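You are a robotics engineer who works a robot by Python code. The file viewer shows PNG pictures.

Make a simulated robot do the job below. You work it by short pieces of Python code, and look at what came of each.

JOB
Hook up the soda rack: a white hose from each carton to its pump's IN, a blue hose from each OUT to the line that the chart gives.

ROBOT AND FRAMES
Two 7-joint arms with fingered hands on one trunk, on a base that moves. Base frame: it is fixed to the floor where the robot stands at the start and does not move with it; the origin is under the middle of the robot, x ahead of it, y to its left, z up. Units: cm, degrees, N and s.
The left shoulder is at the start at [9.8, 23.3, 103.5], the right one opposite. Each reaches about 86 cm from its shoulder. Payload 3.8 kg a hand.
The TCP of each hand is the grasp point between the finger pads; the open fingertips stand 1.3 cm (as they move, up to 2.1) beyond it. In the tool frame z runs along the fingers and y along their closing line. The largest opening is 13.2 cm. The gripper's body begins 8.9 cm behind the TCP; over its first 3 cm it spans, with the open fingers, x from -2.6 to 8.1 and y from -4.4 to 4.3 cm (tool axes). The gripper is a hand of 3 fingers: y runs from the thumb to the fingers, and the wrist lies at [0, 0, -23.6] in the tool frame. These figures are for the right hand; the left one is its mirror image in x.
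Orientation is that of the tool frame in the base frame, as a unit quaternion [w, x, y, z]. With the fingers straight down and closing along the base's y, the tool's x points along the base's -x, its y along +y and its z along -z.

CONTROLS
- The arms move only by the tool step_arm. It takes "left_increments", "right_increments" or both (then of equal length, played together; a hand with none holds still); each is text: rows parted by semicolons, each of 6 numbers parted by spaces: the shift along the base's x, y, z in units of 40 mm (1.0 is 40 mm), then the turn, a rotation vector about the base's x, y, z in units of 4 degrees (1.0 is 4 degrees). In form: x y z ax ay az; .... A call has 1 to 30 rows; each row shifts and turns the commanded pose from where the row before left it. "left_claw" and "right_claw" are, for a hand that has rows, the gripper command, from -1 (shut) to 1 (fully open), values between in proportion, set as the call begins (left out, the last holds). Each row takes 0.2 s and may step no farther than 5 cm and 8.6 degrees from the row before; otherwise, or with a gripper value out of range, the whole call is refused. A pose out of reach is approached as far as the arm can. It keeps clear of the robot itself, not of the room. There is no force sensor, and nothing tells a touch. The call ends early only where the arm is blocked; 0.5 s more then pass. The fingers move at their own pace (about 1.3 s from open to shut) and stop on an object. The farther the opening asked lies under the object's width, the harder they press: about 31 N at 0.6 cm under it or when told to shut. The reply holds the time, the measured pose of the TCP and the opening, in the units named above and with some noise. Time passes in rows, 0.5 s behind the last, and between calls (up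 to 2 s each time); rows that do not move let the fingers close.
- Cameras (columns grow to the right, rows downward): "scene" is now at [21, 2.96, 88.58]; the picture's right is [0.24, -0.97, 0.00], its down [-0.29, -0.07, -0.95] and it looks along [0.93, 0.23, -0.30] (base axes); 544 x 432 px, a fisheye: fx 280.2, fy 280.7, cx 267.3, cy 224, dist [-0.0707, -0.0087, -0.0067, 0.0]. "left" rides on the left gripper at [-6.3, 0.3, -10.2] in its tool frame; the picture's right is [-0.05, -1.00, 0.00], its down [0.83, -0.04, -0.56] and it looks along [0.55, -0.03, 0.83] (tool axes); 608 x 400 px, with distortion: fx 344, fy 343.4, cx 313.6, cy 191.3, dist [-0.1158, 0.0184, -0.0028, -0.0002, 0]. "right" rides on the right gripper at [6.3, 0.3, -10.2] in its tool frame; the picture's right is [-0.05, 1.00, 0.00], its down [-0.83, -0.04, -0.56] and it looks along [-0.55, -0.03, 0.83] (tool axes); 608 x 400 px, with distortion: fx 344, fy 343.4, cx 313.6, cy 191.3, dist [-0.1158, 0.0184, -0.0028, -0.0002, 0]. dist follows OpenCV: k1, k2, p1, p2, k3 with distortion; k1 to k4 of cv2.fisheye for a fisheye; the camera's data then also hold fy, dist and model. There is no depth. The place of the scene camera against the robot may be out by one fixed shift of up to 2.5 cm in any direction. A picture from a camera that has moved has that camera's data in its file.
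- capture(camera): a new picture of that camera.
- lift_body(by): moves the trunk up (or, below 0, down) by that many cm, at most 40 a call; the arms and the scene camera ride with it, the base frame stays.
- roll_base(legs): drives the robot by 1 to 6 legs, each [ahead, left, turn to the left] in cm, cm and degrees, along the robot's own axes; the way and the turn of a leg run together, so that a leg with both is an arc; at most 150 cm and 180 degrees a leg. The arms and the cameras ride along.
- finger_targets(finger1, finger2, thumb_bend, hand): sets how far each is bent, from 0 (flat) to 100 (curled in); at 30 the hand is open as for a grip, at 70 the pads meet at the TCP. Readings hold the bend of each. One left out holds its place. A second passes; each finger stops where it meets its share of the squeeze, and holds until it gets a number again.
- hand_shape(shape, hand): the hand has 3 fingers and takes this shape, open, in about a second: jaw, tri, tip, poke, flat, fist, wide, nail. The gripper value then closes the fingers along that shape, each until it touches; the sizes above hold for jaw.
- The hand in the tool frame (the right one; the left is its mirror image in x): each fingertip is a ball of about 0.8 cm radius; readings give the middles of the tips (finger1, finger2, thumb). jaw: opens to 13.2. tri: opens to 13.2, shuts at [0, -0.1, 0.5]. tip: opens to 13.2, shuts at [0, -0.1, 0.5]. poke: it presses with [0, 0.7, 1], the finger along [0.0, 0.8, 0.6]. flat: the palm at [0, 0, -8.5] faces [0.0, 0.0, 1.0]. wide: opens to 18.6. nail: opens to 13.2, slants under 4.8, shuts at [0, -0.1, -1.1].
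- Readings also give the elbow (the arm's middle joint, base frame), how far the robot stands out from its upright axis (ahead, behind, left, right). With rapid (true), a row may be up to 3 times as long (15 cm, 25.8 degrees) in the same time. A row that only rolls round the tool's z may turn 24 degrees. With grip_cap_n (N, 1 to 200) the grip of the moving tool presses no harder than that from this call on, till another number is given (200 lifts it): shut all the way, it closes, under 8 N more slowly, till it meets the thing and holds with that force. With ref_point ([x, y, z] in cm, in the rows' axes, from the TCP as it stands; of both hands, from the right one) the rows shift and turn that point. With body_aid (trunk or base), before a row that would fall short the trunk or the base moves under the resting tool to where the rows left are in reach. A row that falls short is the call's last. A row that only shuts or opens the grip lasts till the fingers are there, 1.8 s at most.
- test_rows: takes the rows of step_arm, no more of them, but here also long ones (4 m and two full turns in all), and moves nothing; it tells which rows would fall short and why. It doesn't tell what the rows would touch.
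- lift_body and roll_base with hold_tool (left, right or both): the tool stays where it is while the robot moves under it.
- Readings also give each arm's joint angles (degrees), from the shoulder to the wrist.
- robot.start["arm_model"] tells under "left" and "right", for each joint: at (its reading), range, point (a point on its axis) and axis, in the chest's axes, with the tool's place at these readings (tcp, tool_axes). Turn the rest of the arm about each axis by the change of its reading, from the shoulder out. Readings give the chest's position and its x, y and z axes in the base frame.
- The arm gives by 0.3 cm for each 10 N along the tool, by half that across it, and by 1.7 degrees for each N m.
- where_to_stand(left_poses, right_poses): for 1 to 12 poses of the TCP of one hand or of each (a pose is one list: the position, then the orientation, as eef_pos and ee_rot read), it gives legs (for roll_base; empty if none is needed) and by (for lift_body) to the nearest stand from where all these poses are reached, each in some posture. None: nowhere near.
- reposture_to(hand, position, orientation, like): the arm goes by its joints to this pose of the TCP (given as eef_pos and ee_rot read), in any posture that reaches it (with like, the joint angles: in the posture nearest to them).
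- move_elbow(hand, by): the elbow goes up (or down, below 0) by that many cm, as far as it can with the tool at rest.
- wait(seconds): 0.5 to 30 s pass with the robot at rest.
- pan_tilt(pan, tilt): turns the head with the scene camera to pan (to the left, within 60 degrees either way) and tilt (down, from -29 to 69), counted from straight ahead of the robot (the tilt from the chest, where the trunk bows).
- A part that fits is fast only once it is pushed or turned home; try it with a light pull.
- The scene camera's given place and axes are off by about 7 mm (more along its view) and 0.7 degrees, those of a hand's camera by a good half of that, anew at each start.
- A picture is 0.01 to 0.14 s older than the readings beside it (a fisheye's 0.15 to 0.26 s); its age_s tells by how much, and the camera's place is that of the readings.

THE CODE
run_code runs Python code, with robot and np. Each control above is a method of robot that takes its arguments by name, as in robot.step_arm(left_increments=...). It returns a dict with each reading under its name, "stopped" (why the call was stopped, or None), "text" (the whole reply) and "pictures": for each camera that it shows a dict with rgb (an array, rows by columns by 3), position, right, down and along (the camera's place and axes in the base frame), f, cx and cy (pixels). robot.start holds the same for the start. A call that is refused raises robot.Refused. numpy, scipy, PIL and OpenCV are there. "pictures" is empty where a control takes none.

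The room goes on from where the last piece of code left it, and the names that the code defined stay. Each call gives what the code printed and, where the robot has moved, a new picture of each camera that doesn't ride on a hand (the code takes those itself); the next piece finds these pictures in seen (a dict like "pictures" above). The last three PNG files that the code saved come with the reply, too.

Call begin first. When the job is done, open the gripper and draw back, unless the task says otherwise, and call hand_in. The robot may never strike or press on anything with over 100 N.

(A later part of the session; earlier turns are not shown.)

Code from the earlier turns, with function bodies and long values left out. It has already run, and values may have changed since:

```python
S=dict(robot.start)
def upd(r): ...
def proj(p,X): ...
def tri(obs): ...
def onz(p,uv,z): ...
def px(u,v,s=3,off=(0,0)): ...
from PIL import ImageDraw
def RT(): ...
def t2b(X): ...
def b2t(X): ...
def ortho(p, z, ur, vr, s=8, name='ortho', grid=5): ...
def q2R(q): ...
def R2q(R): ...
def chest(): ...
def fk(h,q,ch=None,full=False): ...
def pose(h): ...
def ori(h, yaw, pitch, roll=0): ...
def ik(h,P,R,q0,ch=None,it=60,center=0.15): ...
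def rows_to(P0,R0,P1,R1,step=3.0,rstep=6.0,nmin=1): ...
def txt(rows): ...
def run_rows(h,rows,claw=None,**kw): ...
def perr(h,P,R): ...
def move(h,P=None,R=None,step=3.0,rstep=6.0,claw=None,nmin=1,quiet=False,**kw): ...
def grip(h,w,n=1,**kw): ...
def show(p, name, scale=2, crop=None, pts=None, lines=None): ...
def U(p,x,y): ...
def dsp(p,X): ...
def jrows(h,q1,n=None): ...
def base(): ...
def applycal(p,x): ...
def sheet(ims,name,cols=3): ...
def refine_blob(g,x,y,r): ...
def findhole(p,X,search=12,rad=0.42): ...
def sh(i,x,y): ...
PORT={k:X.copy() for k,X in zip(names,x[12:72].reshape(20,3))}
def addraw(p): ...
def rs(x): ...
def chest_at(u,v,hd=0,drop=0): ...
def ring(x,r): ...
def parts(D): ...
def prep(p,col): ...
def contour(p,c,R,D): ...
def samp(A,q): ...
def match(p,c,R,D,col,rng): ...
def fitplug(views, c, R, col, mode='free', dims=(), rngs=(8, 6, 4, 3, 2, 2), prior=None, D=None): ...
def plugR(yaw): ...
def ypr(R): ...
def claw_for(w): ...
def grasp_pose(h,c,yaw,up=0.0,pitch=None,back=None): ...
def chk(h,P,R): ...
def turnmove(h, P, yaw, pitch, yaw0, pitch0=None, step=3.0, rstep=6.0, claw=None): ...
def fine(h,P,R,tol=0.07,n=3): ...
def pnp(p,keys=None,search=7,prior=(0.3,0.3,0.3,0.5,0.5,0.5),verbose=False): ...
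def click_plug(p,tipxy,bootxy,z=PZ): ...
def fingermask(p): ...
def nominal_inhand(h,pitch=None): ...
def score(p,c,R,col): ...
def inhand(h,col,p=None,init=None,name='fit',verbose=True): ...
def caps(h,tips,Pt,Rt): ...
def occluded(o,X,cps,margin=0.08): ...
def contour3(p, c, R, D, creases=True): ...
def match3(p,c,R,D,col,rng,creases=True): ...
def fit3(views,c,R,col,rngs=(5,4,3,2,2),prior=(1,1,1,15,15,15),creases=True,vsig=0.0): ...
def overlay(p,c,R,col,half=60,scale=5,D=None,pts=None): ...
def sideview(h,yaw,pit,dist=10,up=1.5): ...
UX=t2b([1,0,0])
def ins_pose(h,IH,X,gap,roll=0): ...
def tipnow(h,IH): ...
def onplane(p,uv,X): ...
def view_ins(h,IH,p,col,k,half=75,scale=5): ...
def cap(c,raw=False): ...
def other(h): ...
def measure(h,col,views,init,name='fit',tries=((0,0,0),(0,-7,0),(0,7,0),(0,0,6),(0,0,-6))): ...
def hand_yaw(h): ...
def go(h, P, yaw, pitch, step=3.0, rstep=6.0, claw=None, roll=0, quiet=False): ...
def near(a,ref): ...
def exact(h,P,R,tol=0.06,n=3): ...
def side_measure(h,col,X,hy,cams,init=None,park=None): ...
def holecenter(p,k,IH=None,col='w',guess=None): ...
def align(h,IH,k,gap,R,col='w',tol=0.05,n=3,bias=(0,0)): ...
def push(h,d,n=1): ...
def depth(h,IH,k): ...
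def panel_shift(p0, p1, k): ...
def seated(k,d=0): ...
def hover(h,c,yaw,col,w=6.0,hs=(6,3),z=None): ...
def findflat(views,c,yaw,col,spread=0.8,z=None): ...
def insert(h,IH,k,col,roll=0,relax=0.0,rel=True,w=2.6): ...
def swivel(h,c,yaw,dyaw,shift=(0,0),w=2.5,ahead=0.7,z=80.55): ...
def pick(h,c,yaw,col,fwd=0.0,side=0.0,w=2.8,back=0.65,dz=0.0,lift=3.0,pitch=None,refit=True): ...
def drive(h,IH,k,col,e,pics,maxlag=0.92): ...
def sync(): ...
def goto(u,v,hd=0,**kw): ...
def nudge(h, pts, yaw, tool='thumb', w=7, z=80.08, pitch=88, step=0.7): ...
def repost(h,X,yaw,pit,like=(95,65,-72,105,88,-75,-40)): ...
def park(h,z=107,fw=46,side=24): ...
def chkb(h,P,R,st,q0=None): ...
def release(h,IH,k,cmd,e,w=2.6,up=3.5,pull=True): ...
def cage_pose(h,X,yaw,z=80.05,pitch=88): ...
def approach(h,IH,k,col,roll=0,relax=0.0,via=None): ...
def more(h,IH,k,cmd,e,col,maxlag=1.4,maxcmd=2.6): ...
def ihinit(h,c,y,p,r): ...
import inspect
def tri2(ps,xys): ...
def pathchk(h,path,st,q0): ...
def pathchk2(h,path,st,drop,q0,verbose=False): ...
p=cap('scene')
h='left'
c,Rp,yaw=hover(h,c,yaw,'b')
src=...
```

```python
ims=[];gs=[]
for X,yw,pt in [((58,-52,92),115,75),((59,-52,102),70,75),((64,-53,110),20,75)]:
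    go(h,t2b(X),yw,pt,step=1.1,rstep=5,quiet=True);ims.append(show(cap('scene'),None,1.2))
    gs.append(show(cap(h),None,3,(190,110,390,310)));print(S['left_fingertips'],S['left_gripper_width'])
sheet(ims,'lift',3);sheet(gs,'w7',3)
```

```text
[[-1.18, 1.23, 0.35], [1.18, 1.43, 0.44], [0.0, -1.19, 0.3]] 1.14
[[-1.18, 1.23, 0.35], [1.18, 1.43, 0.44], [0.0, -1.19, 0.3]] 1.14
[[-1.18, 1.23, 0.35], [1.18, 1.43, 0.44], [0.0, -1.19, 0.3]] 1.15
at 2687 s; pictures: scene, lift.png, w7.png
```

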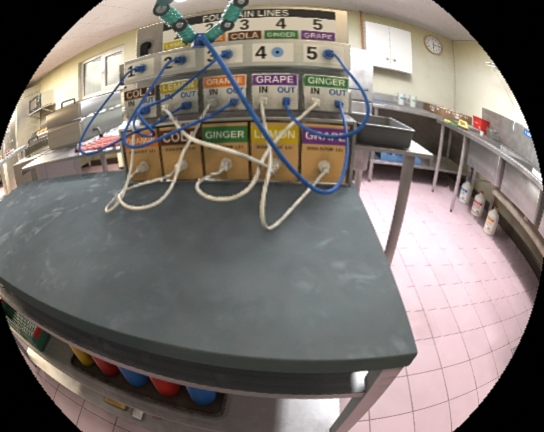

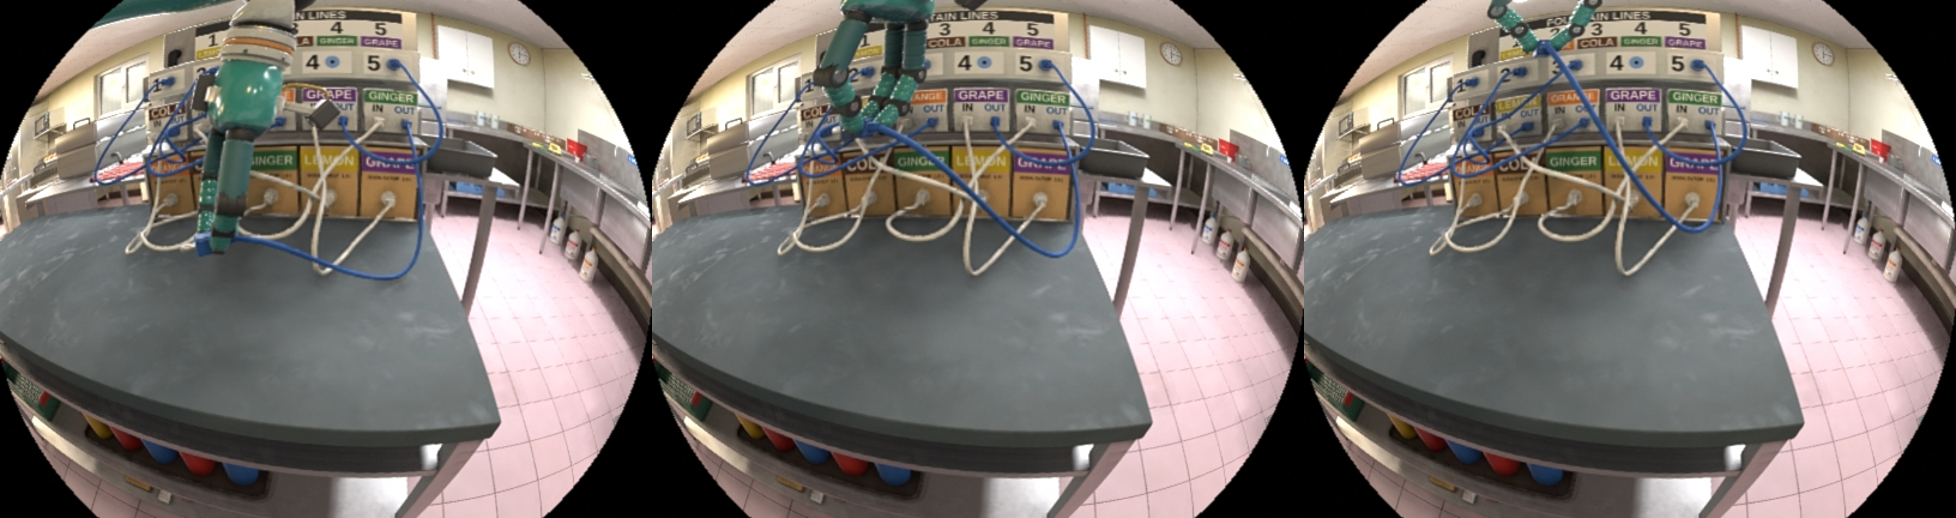

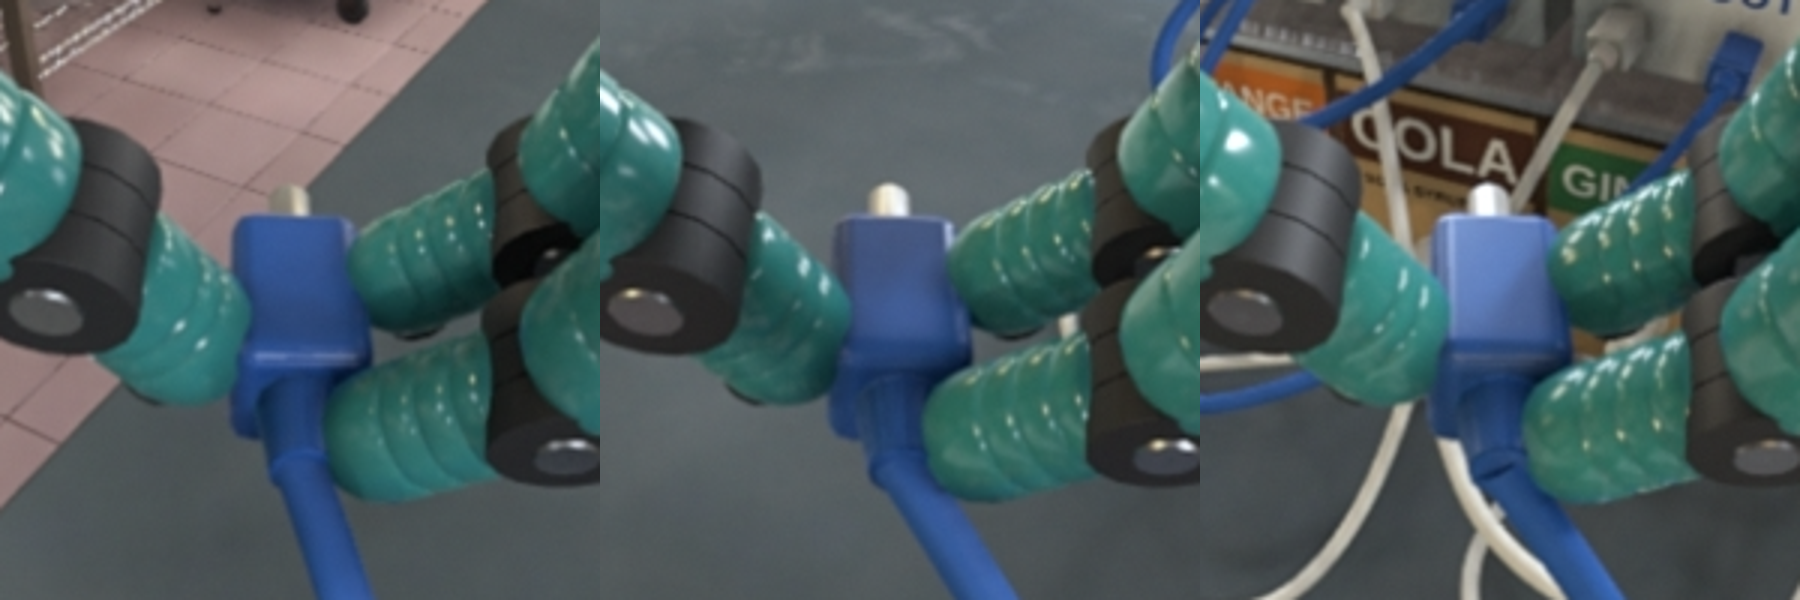

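```python
goto(17,-79,-6,hold_tool='left')
go(h,t2b((68,-58,113)),0,75,step=1.1,rstep=5,quiet=True)
IH,views=side_measure('left','b',(68.5,-58,113),-10,[(83,50,10,2),(91,62,9,3)],init=ihinit('left',[0.72,0.08,1.0],6,-2,5))
print(IH[0],S['left_fingertips'])
```

```text
base [ 16.68 -79.56  -6.  ] None
  sc 0.76 c [0.68 0.02 1.06] tip [ 3.38 -0.31  1.71] ypr [ 6.89 -1.43  5.16] off 0.03
  sc 0.75 c [0.68 0.02 1.06] tip [ 3.38 -0.31  1.7 ] ypr [ 6.88 -1.5   5.23] off 0.03
  sc 0.75 c [0.68 0.02 1.06] tip [ 3.38 -0.31  1.71] ypr [ 6.91 -1.41  5.34] off 0.03
[0.68 0.02 1.06] [[-1.18, 1.23, 0.35], [1.18, 1.43, 0.44], [0.0, -1.19, 0.3]]
at 2704 s; pictures: scene, fit.png
```

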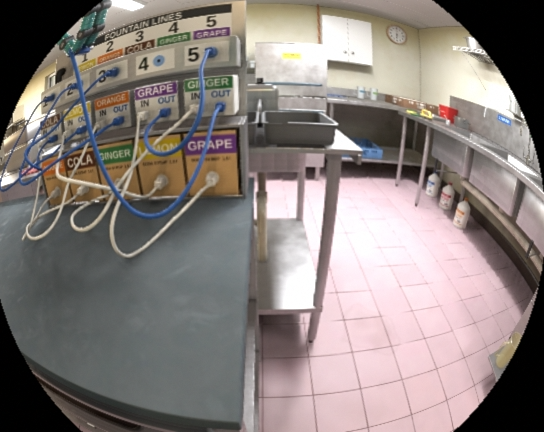

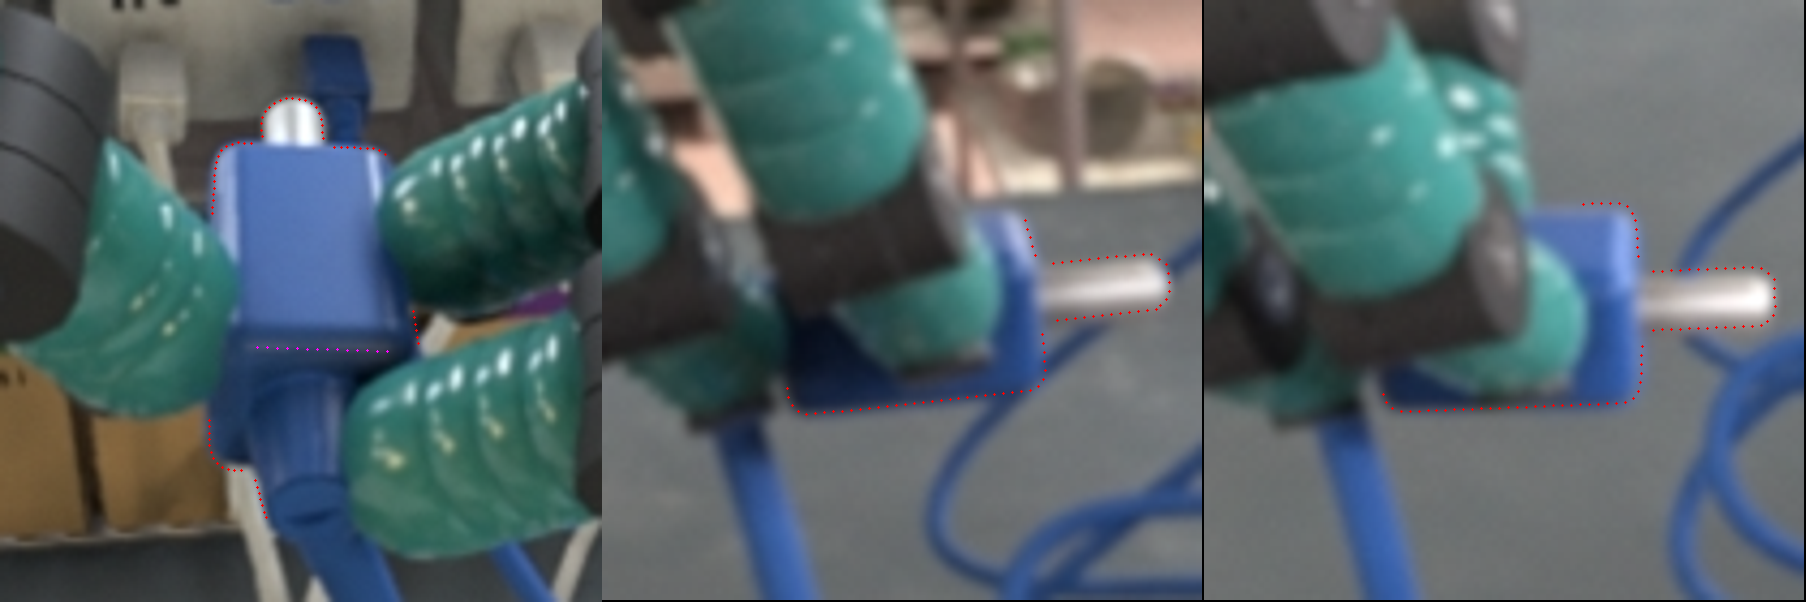

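```python
park('right',z=118)
goto(19.3,-69.6,-29,hold_tool='left')
go(h,t2b((76,-59,113)),-7,75,step=0.9,quiet=True);p0=cap(h)
go(h,t2b((83,-59.6,112)),-7,75,step=0.9,quiet=False);p1=cap(h)
print(S['left_fingertips'],S['left_gripper_width'])
P,R=ins_pose(h,IH,PORT['L4'],3.0);print(chk(h,P+4.6*UX,R))
move(h,P,R,step=0.8,rstep=4,quiet=True);upd(robot.wait(seconds=0.5))
p2=cap(h);print(S['left_fingertips'],S['left_gripper_width'])
sheet([view_ins(h,IH,p,'b','L4',90,3.5) for p in (p0,p1,p2)],'ins',3)
show(p2,'w7',1.5)
```

```text
base [ 19.71 -69.44 -28.3 ] None
left at [ 83.12 -59.46 111.92] err [ 0.12  0.14 -0.08] q [94.2, 83.3, -64.6, 92.9, 92.1, -94.0, -36.8]
[[-1.18, 1.23, 0.35], [1.18, 1.43, 0.44], [0.0, -1.19, 0.3]] 1.15
(array([ 99.,  68., -73.,  56.,  90., -91., -59.]), 0.0, 24)
[[-1.18, 1.23, 0.35], [1.18, 1.43, 0.44], [0.0, -1.19, 0.3]] 1.15
at 2721 s; pictures: scene, ins.png, w7.png
```

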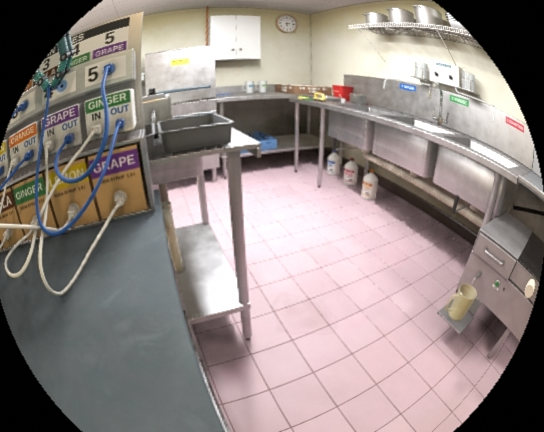

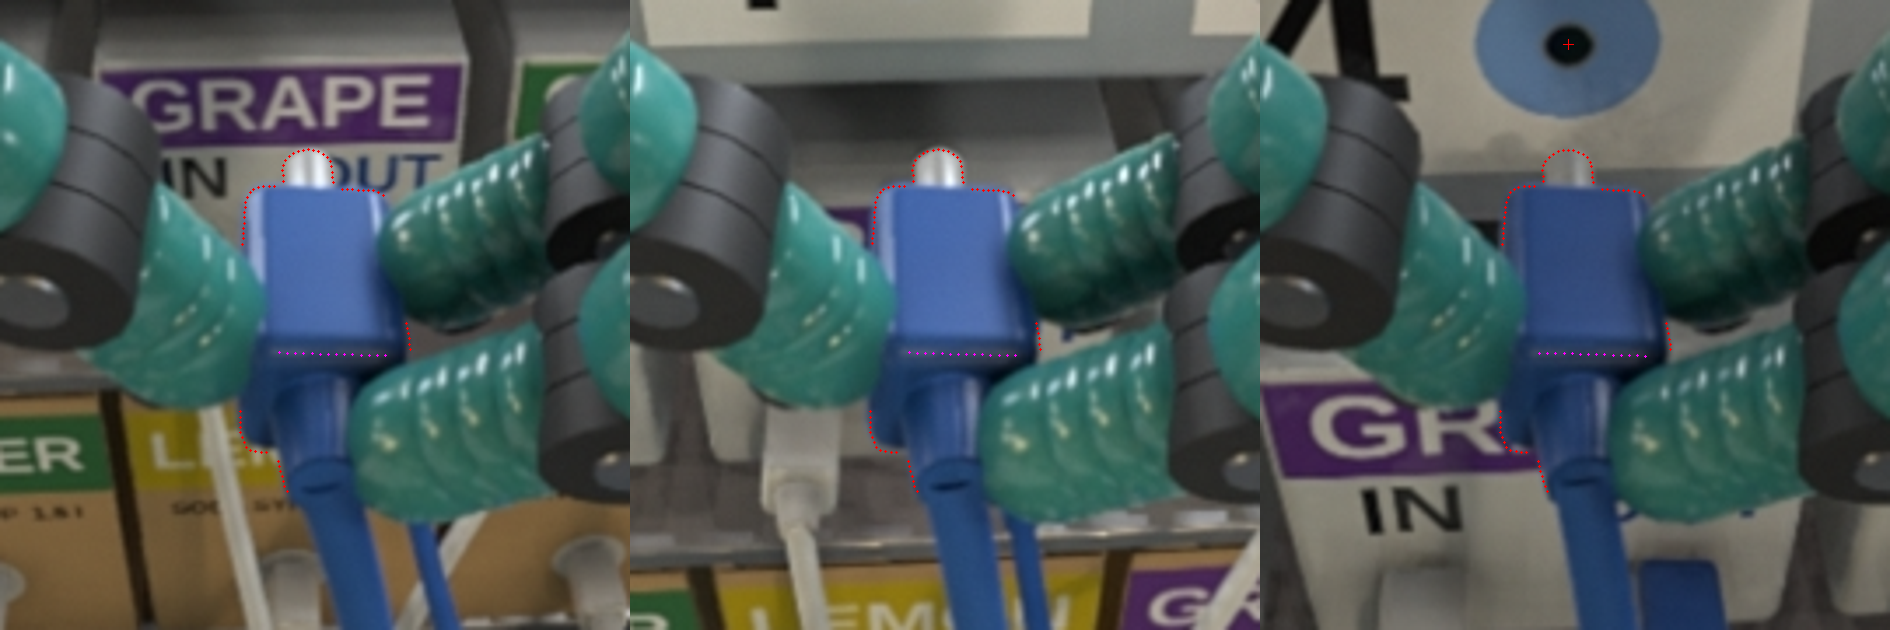

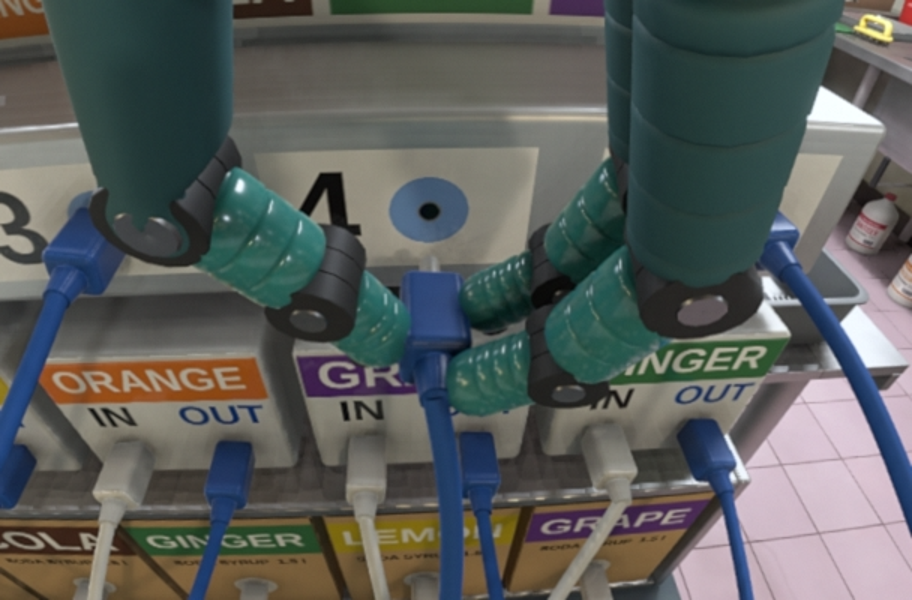

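```python
ok,cmd,e=insert('left',IH,'L4','b',w=2.6)
print(ok,cmd,e)
```

```text
gap 1.22  dv -0.15 dz 0.04 | hole off [0.03 0.04] r 0.34 con 77 n 45
  gap 1.31  dv 0.04 dz 0.06 | hole off [-0.08  0.14] r 0.34 con 82 n 45
  gap 0.39  dv -0.03 dz -0.05 | hole off [0.07 0.12] r 0.35 con 91 n 24
  cmd 0.10 [ 0.04 -0.04 -0.02]
  cmd 0.50 [ 0.3  -0.05  0.06]
  cmd 0.80 [ 0.44 -0.03  0.03]
  cmd 1.10 [0.79 0.   0.02]
  cmd 1.40 [0.97 0.04 0.04]
  cmd 1.70 [ 0.97 -0.04  0.03]
  cmd 2.00 [ 1.44 -0.13  0.06]
  cmd 2.30 [ 1.45 -0.13  0.06]
  after light pull [ 1.39 -0.02 -0.02]
True 2.3 [ 1.45 -0.13  0.06]
at 2732 s; pictures: scene, ins.png
```

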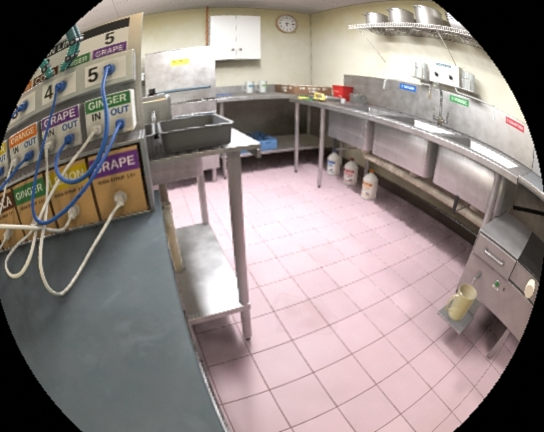

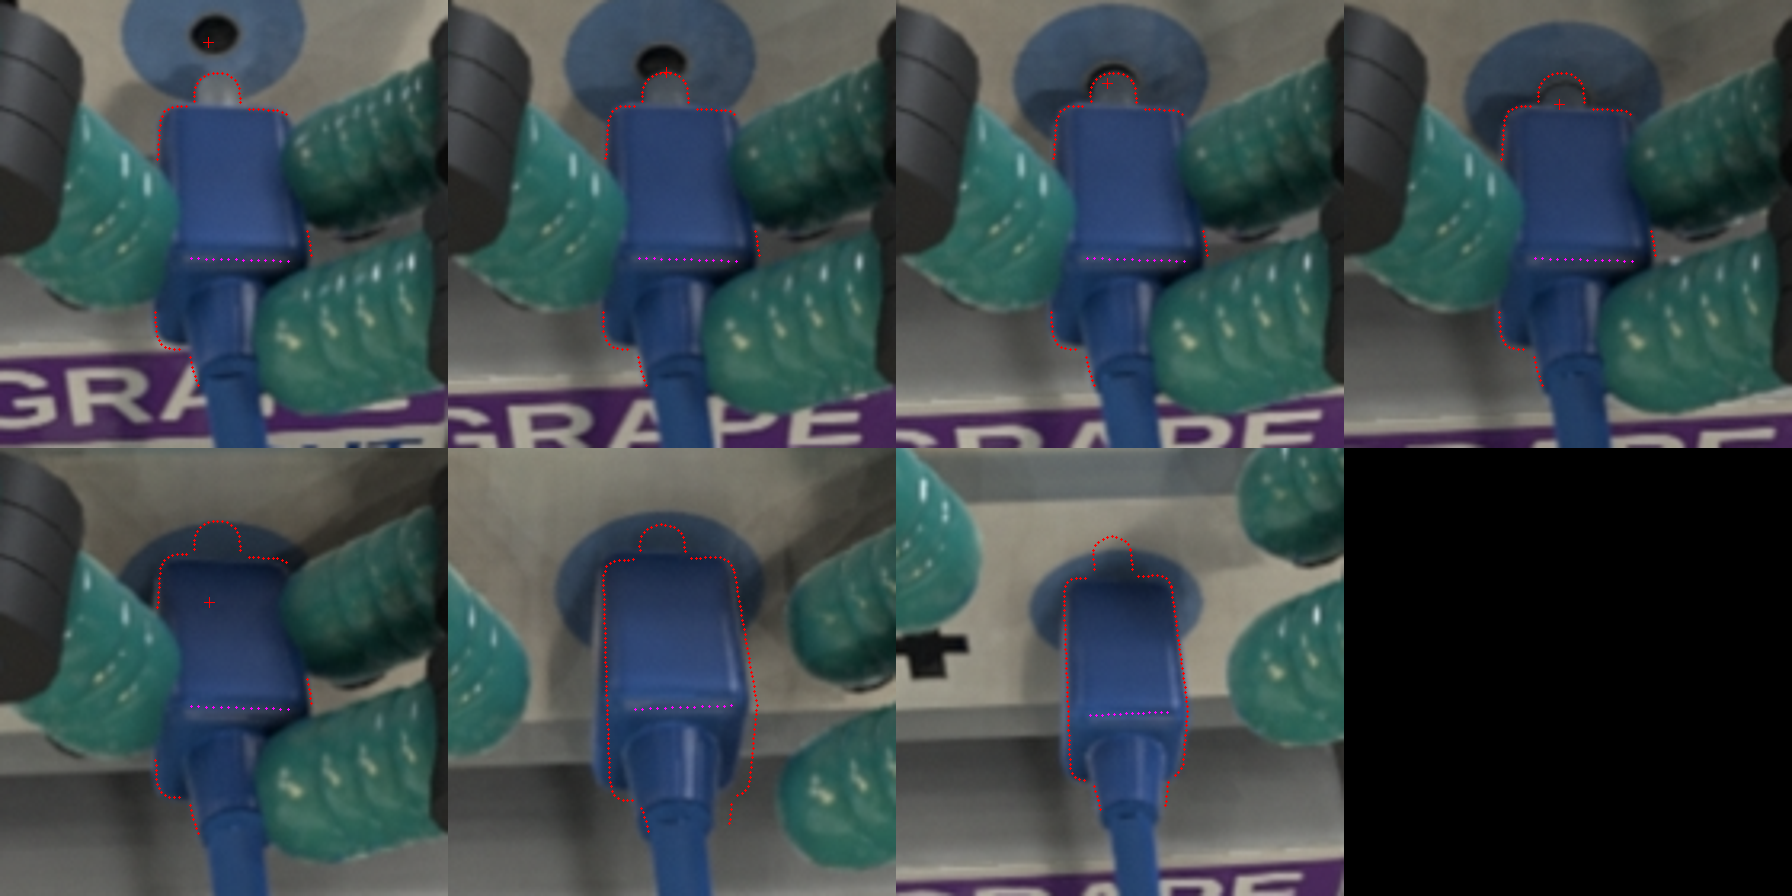

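```python
go(h,t2b((76,-59.6,121)),-8,68,step=1.5,quiet=True)
park('left',z=119)
goto(19.3,-84,8)
print({k:list(np.round(b2t(v),1)) for k,v in PORT.items()})
for X,yw,pt in [((85,-90,112),72,62),((85,-90,98),72,58)]:
    print(chk('right',t2b(X),ori('right',yw,pt)))
```

```text
base [ 18.62 -83.64   7.7 ] None
{'C1': [np.float64(93.3), np.float64(-25.6), np.float64(83.9)], 'C2': [np.float64(93.3), np.float64(-36.8), np.float64(83.9)], 'C3': [np.float64(93.3), np.float64(-48.0), np.float64(83.9)], 'C4': [np.float64(93.3), np.float64(-59.1), np.float64(83.9)], 'C5': [np.float64(93.3), np.float64(-70.3), np.float64(83.9)], 'I1': [np.float64(94.6), np.float64(-23.1), np.float64(98.4)], 'I2': [np.float64(94.6), np.float64(-34.3), np.float64(98.4)], 'I3': [np.float64(94.6), np.float64(-45.5), np.float64(98.4)], 'I4': [np.float64(94.6), np.float64(-56.6), np.float64(98.4)], 'I5': [np.float64(94.6), np.float64(-67.8), np.float64(98.4)], 'O1': [np.float64(94.6), np.float64(-28.1), np.float64(98.4)], 'O2': [np.float64(94.6), np.float64(-39.3), np.float64(98.4)], 'O3': [np.float64(94.6), np.float64(-50.5), np.float64(98.4)], 'O4': [np.float64(94.6), np.float64(-61.6), np.float64(98.4)], 'O5': [np.float64(94.6), np.float64(-72.8), np.float64(98.4)], 'L1': [np.float64(96.1), np.float64(-26.1), np.float64(110.0)], 'L2': [np.float64(96.1), np.float64(-37.3), np.float64(110.0)], 'L3': [np.float64(96.1), np.float64(-48.4), np.float64(110.0)], 'L4': [np.float64(96.1), np.float64(-59.6), np.float64(110.0)], 'L5': [np.float64(96.1), np.float64(-70.8), np.float64(110.0)]}
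(array([  98.,   47.,  -57.,   52.,  102.,  -85., -126.]), 0.0, 30)
(array([  81.,   48.,  -56.,   62.,   99.,  -70., -128.]), 0.0, 44)
at 2740 s; pictures: scene
```

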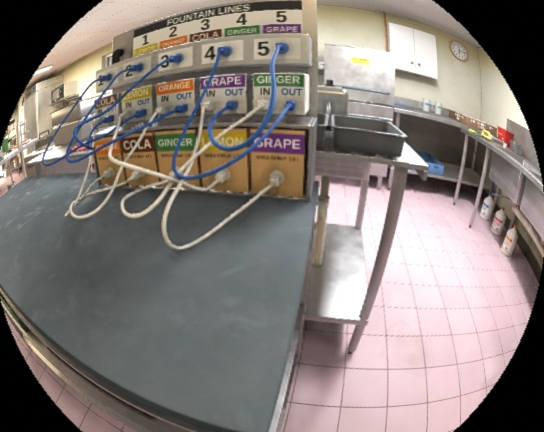

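```python
h='right'
go(h,t2b((72,-98,117)),45,62,claw=1,quiet=True)
SV=[]
for X,yw,pt in [((87,-89,114),78,56),((86,-89,103),78,58),((85,-89,90),78,56)]:
    go(h,t2b(X),yw,pt,step=2,quiet=False);upd(robot.wait(seconds=0.6));SV.append(cap(h))
go(h,t2b((78,-96,112)),60,60,step=2,quiet=True)
for i,p in enumerate(SV): show(p,'sv%d'%i,3)
```

```text
right at [ 86.7  -89.08 113.83] err [-0.3  -0.08 -0.17] q [100.3, 40.6, -53.2, 36.2, 103.5, -87.9, -140.8]
right at [ 85.87 -88.79 103.  ] err [-0.13  0.21  0.  ] q [87.4, 43.3, -54.6, 51.1, 101.5, -77.4, -136.9]
right at [ 85.19 -88.98  89.87] err [ 0.19  0.02 -0.13] q [75.2, 40.7, -55.2, 52.2, 99.8, -66.0, -142.8]
at 2754 s; pictures: scene, sv0.png, sv1.png, sv2.png
```

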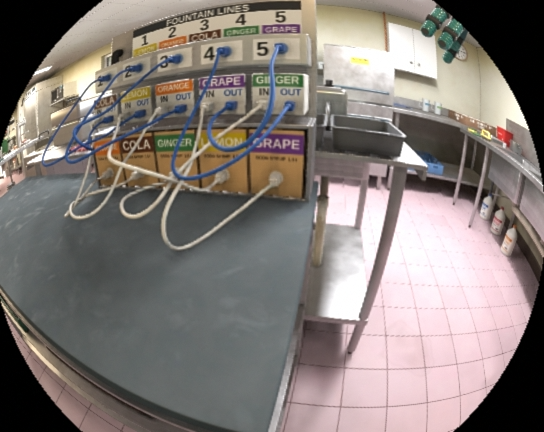

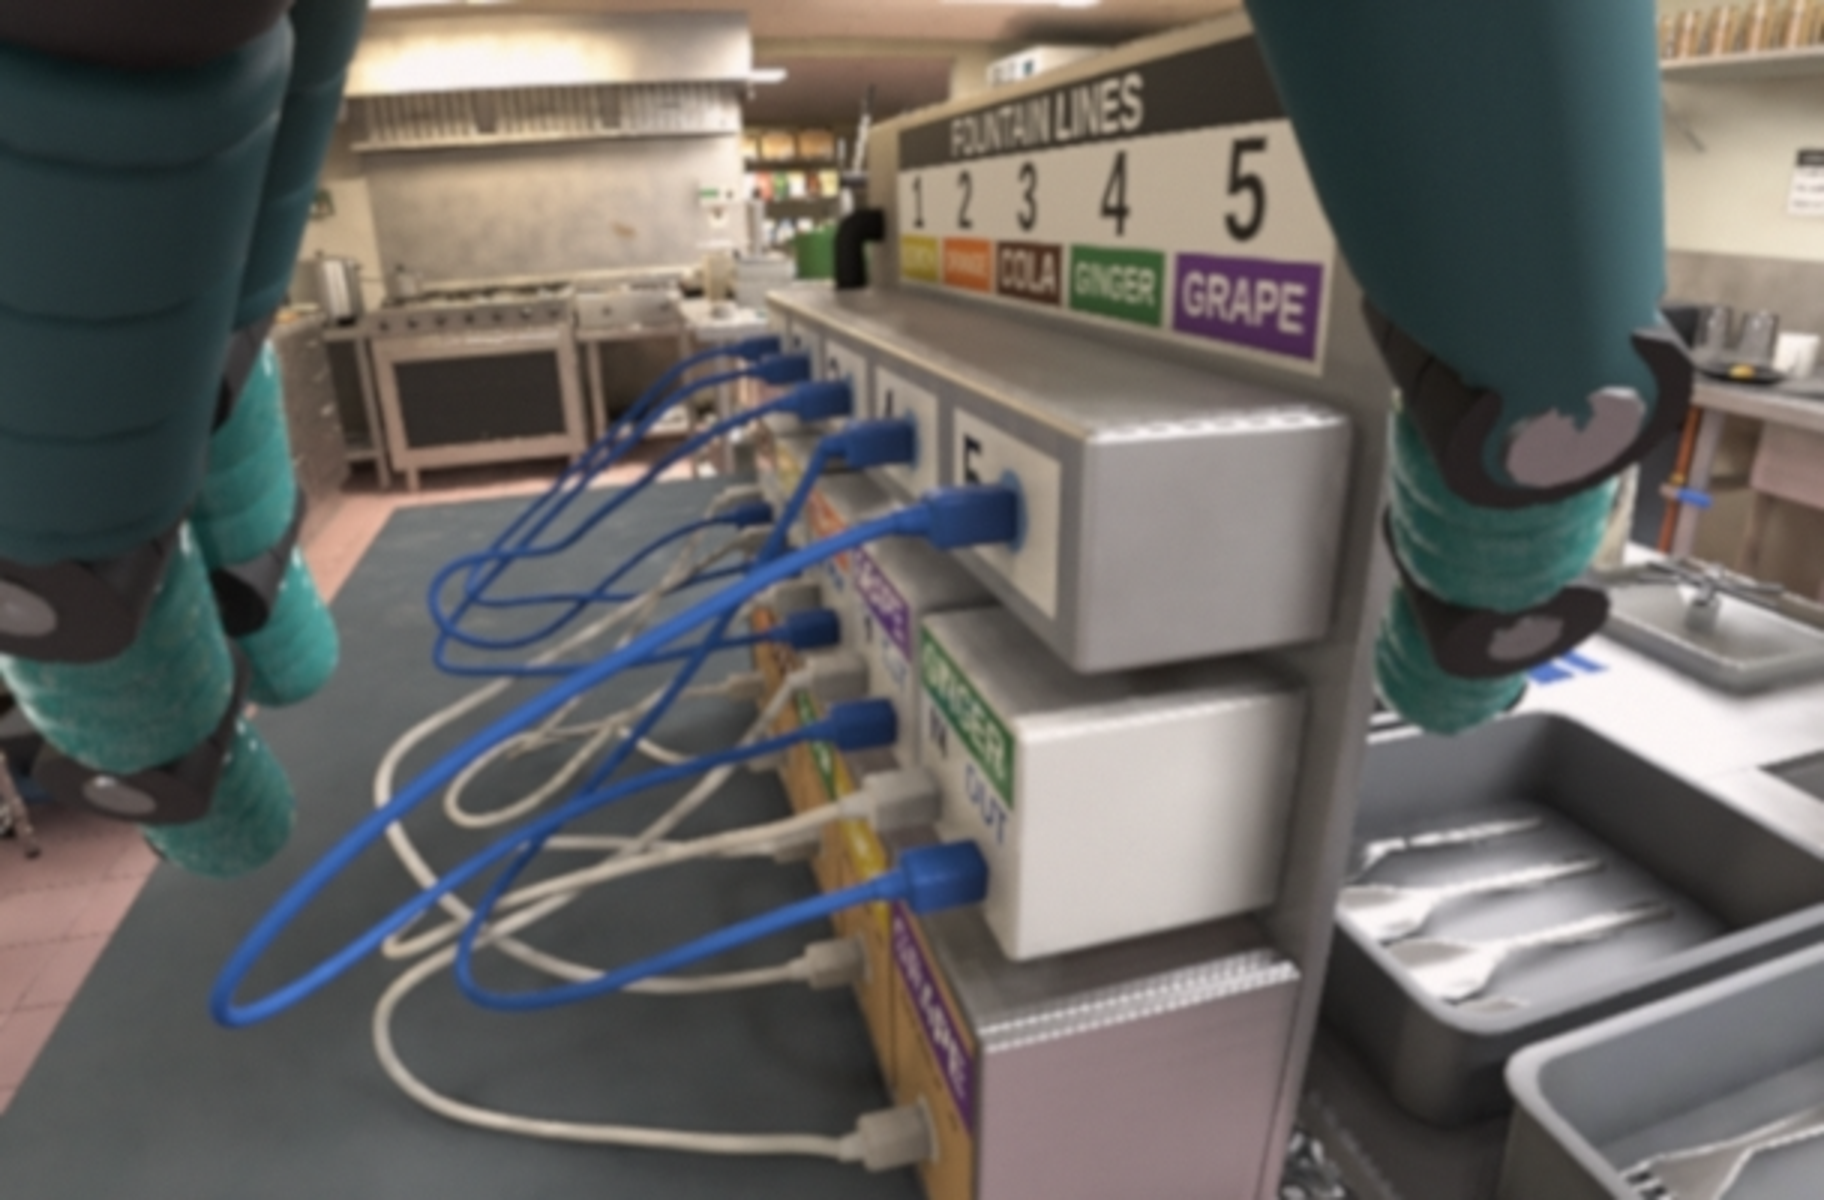

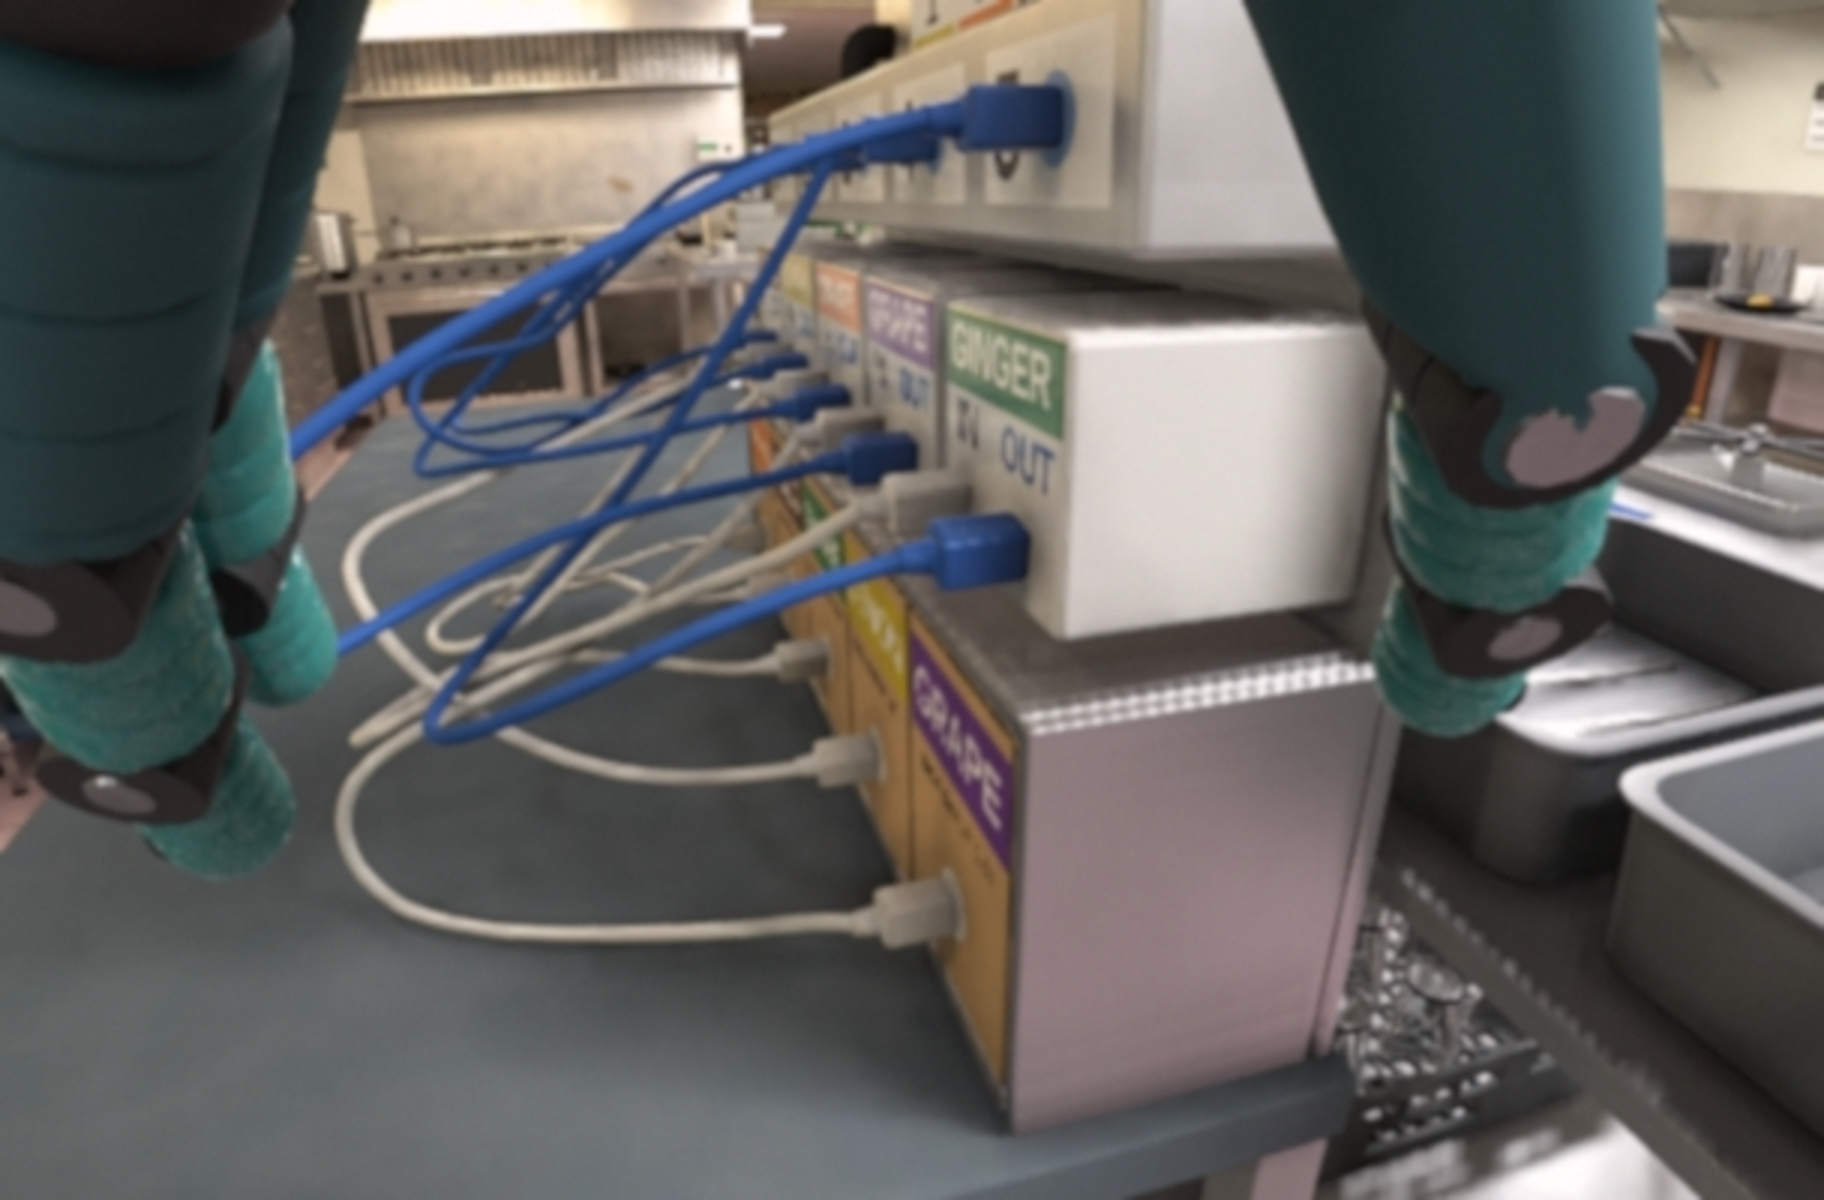

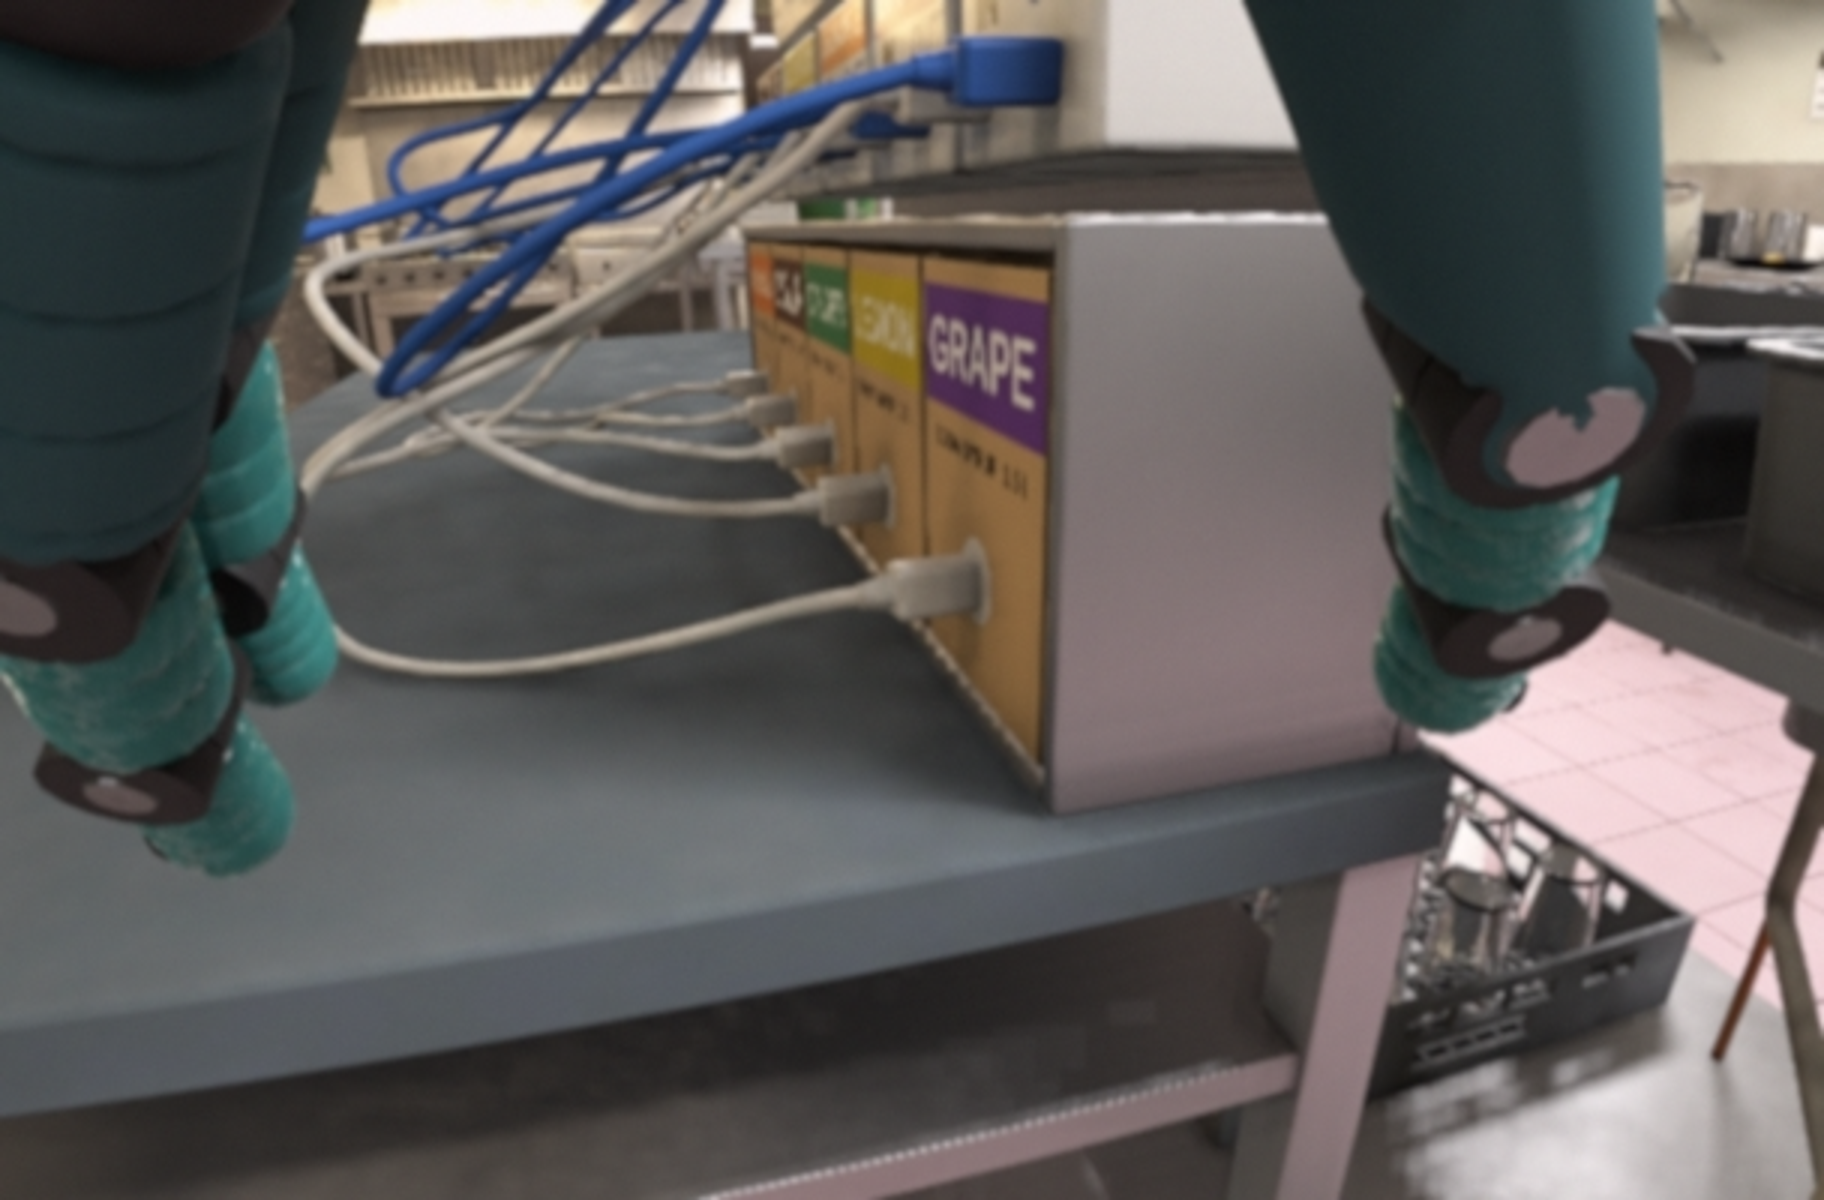

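```python
park('right',z=119)
goto(12,-50,0);goto(12,-12,0);goto(19,-12,-8)
h='left'
go(h,t2b((72,2,118)),-45,62,claw=1,quiet=True)
SL=[]
for X,yw,pt in [((87,-5,114),-78,56),((86,-5,104),-78,58),((85,-5,90),-78,56)]:
    go(h,t2b(X),yw,pt,step=2,quiet=False);upd(robot.wait(seconds=0.6));SL.append(cap(h))
go(h,t2b((78,2,114)),-60,60,step=2,quiet=True)
def tile(p,k):
    c_,R_=seated(k);d=np.linalg.norm(c_-p['position']);half=int(round(344*3.2/d));im=overlay(p,c_,R_,'w' if k[0] in 'CI' else 'b',half,190/half).resize((380,380))
    ImageDraw.Draw(im).text((6,6),k,fill=(255,255,0));return im
ims=[]
for row,iv in(('L',0),('O',0),('I',0),('C',2)):
    for i in range(1,6):
        ims.append(tile((SL if i<=3 else SV)[iv],row+str(i)))
sheet(ims,'all',5)
show(SL[0],'sl0',3)
```

```text
base [ 12.52 -49.63  -0.3 ] None
base [ 12.03 -12.33  -0.1 ] None
base [ 18.38 -12.14  -8.  ] None
left at [ 86.82  -5.12 113.86] err [-0.18 -0.12 -0.14] q [99.7, 42.8, -54.9, 36.2, 106.0, -87.4, -142.1]
left at [ 86.    -5.   104.16] err [-0.    0.    0.16] q [88.4, 46.2, -56.5, 50.6, 104.8, -78.0, -138.7]
left at [84.94 -4.89 89.83] err [-0.06  0.11 -0.17] q [75.4, 43.5, -58.9, 52.2, 104.7, -65.0, -144.9]
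at 2780 s; pictures: scene, all.png, sl0.png
```

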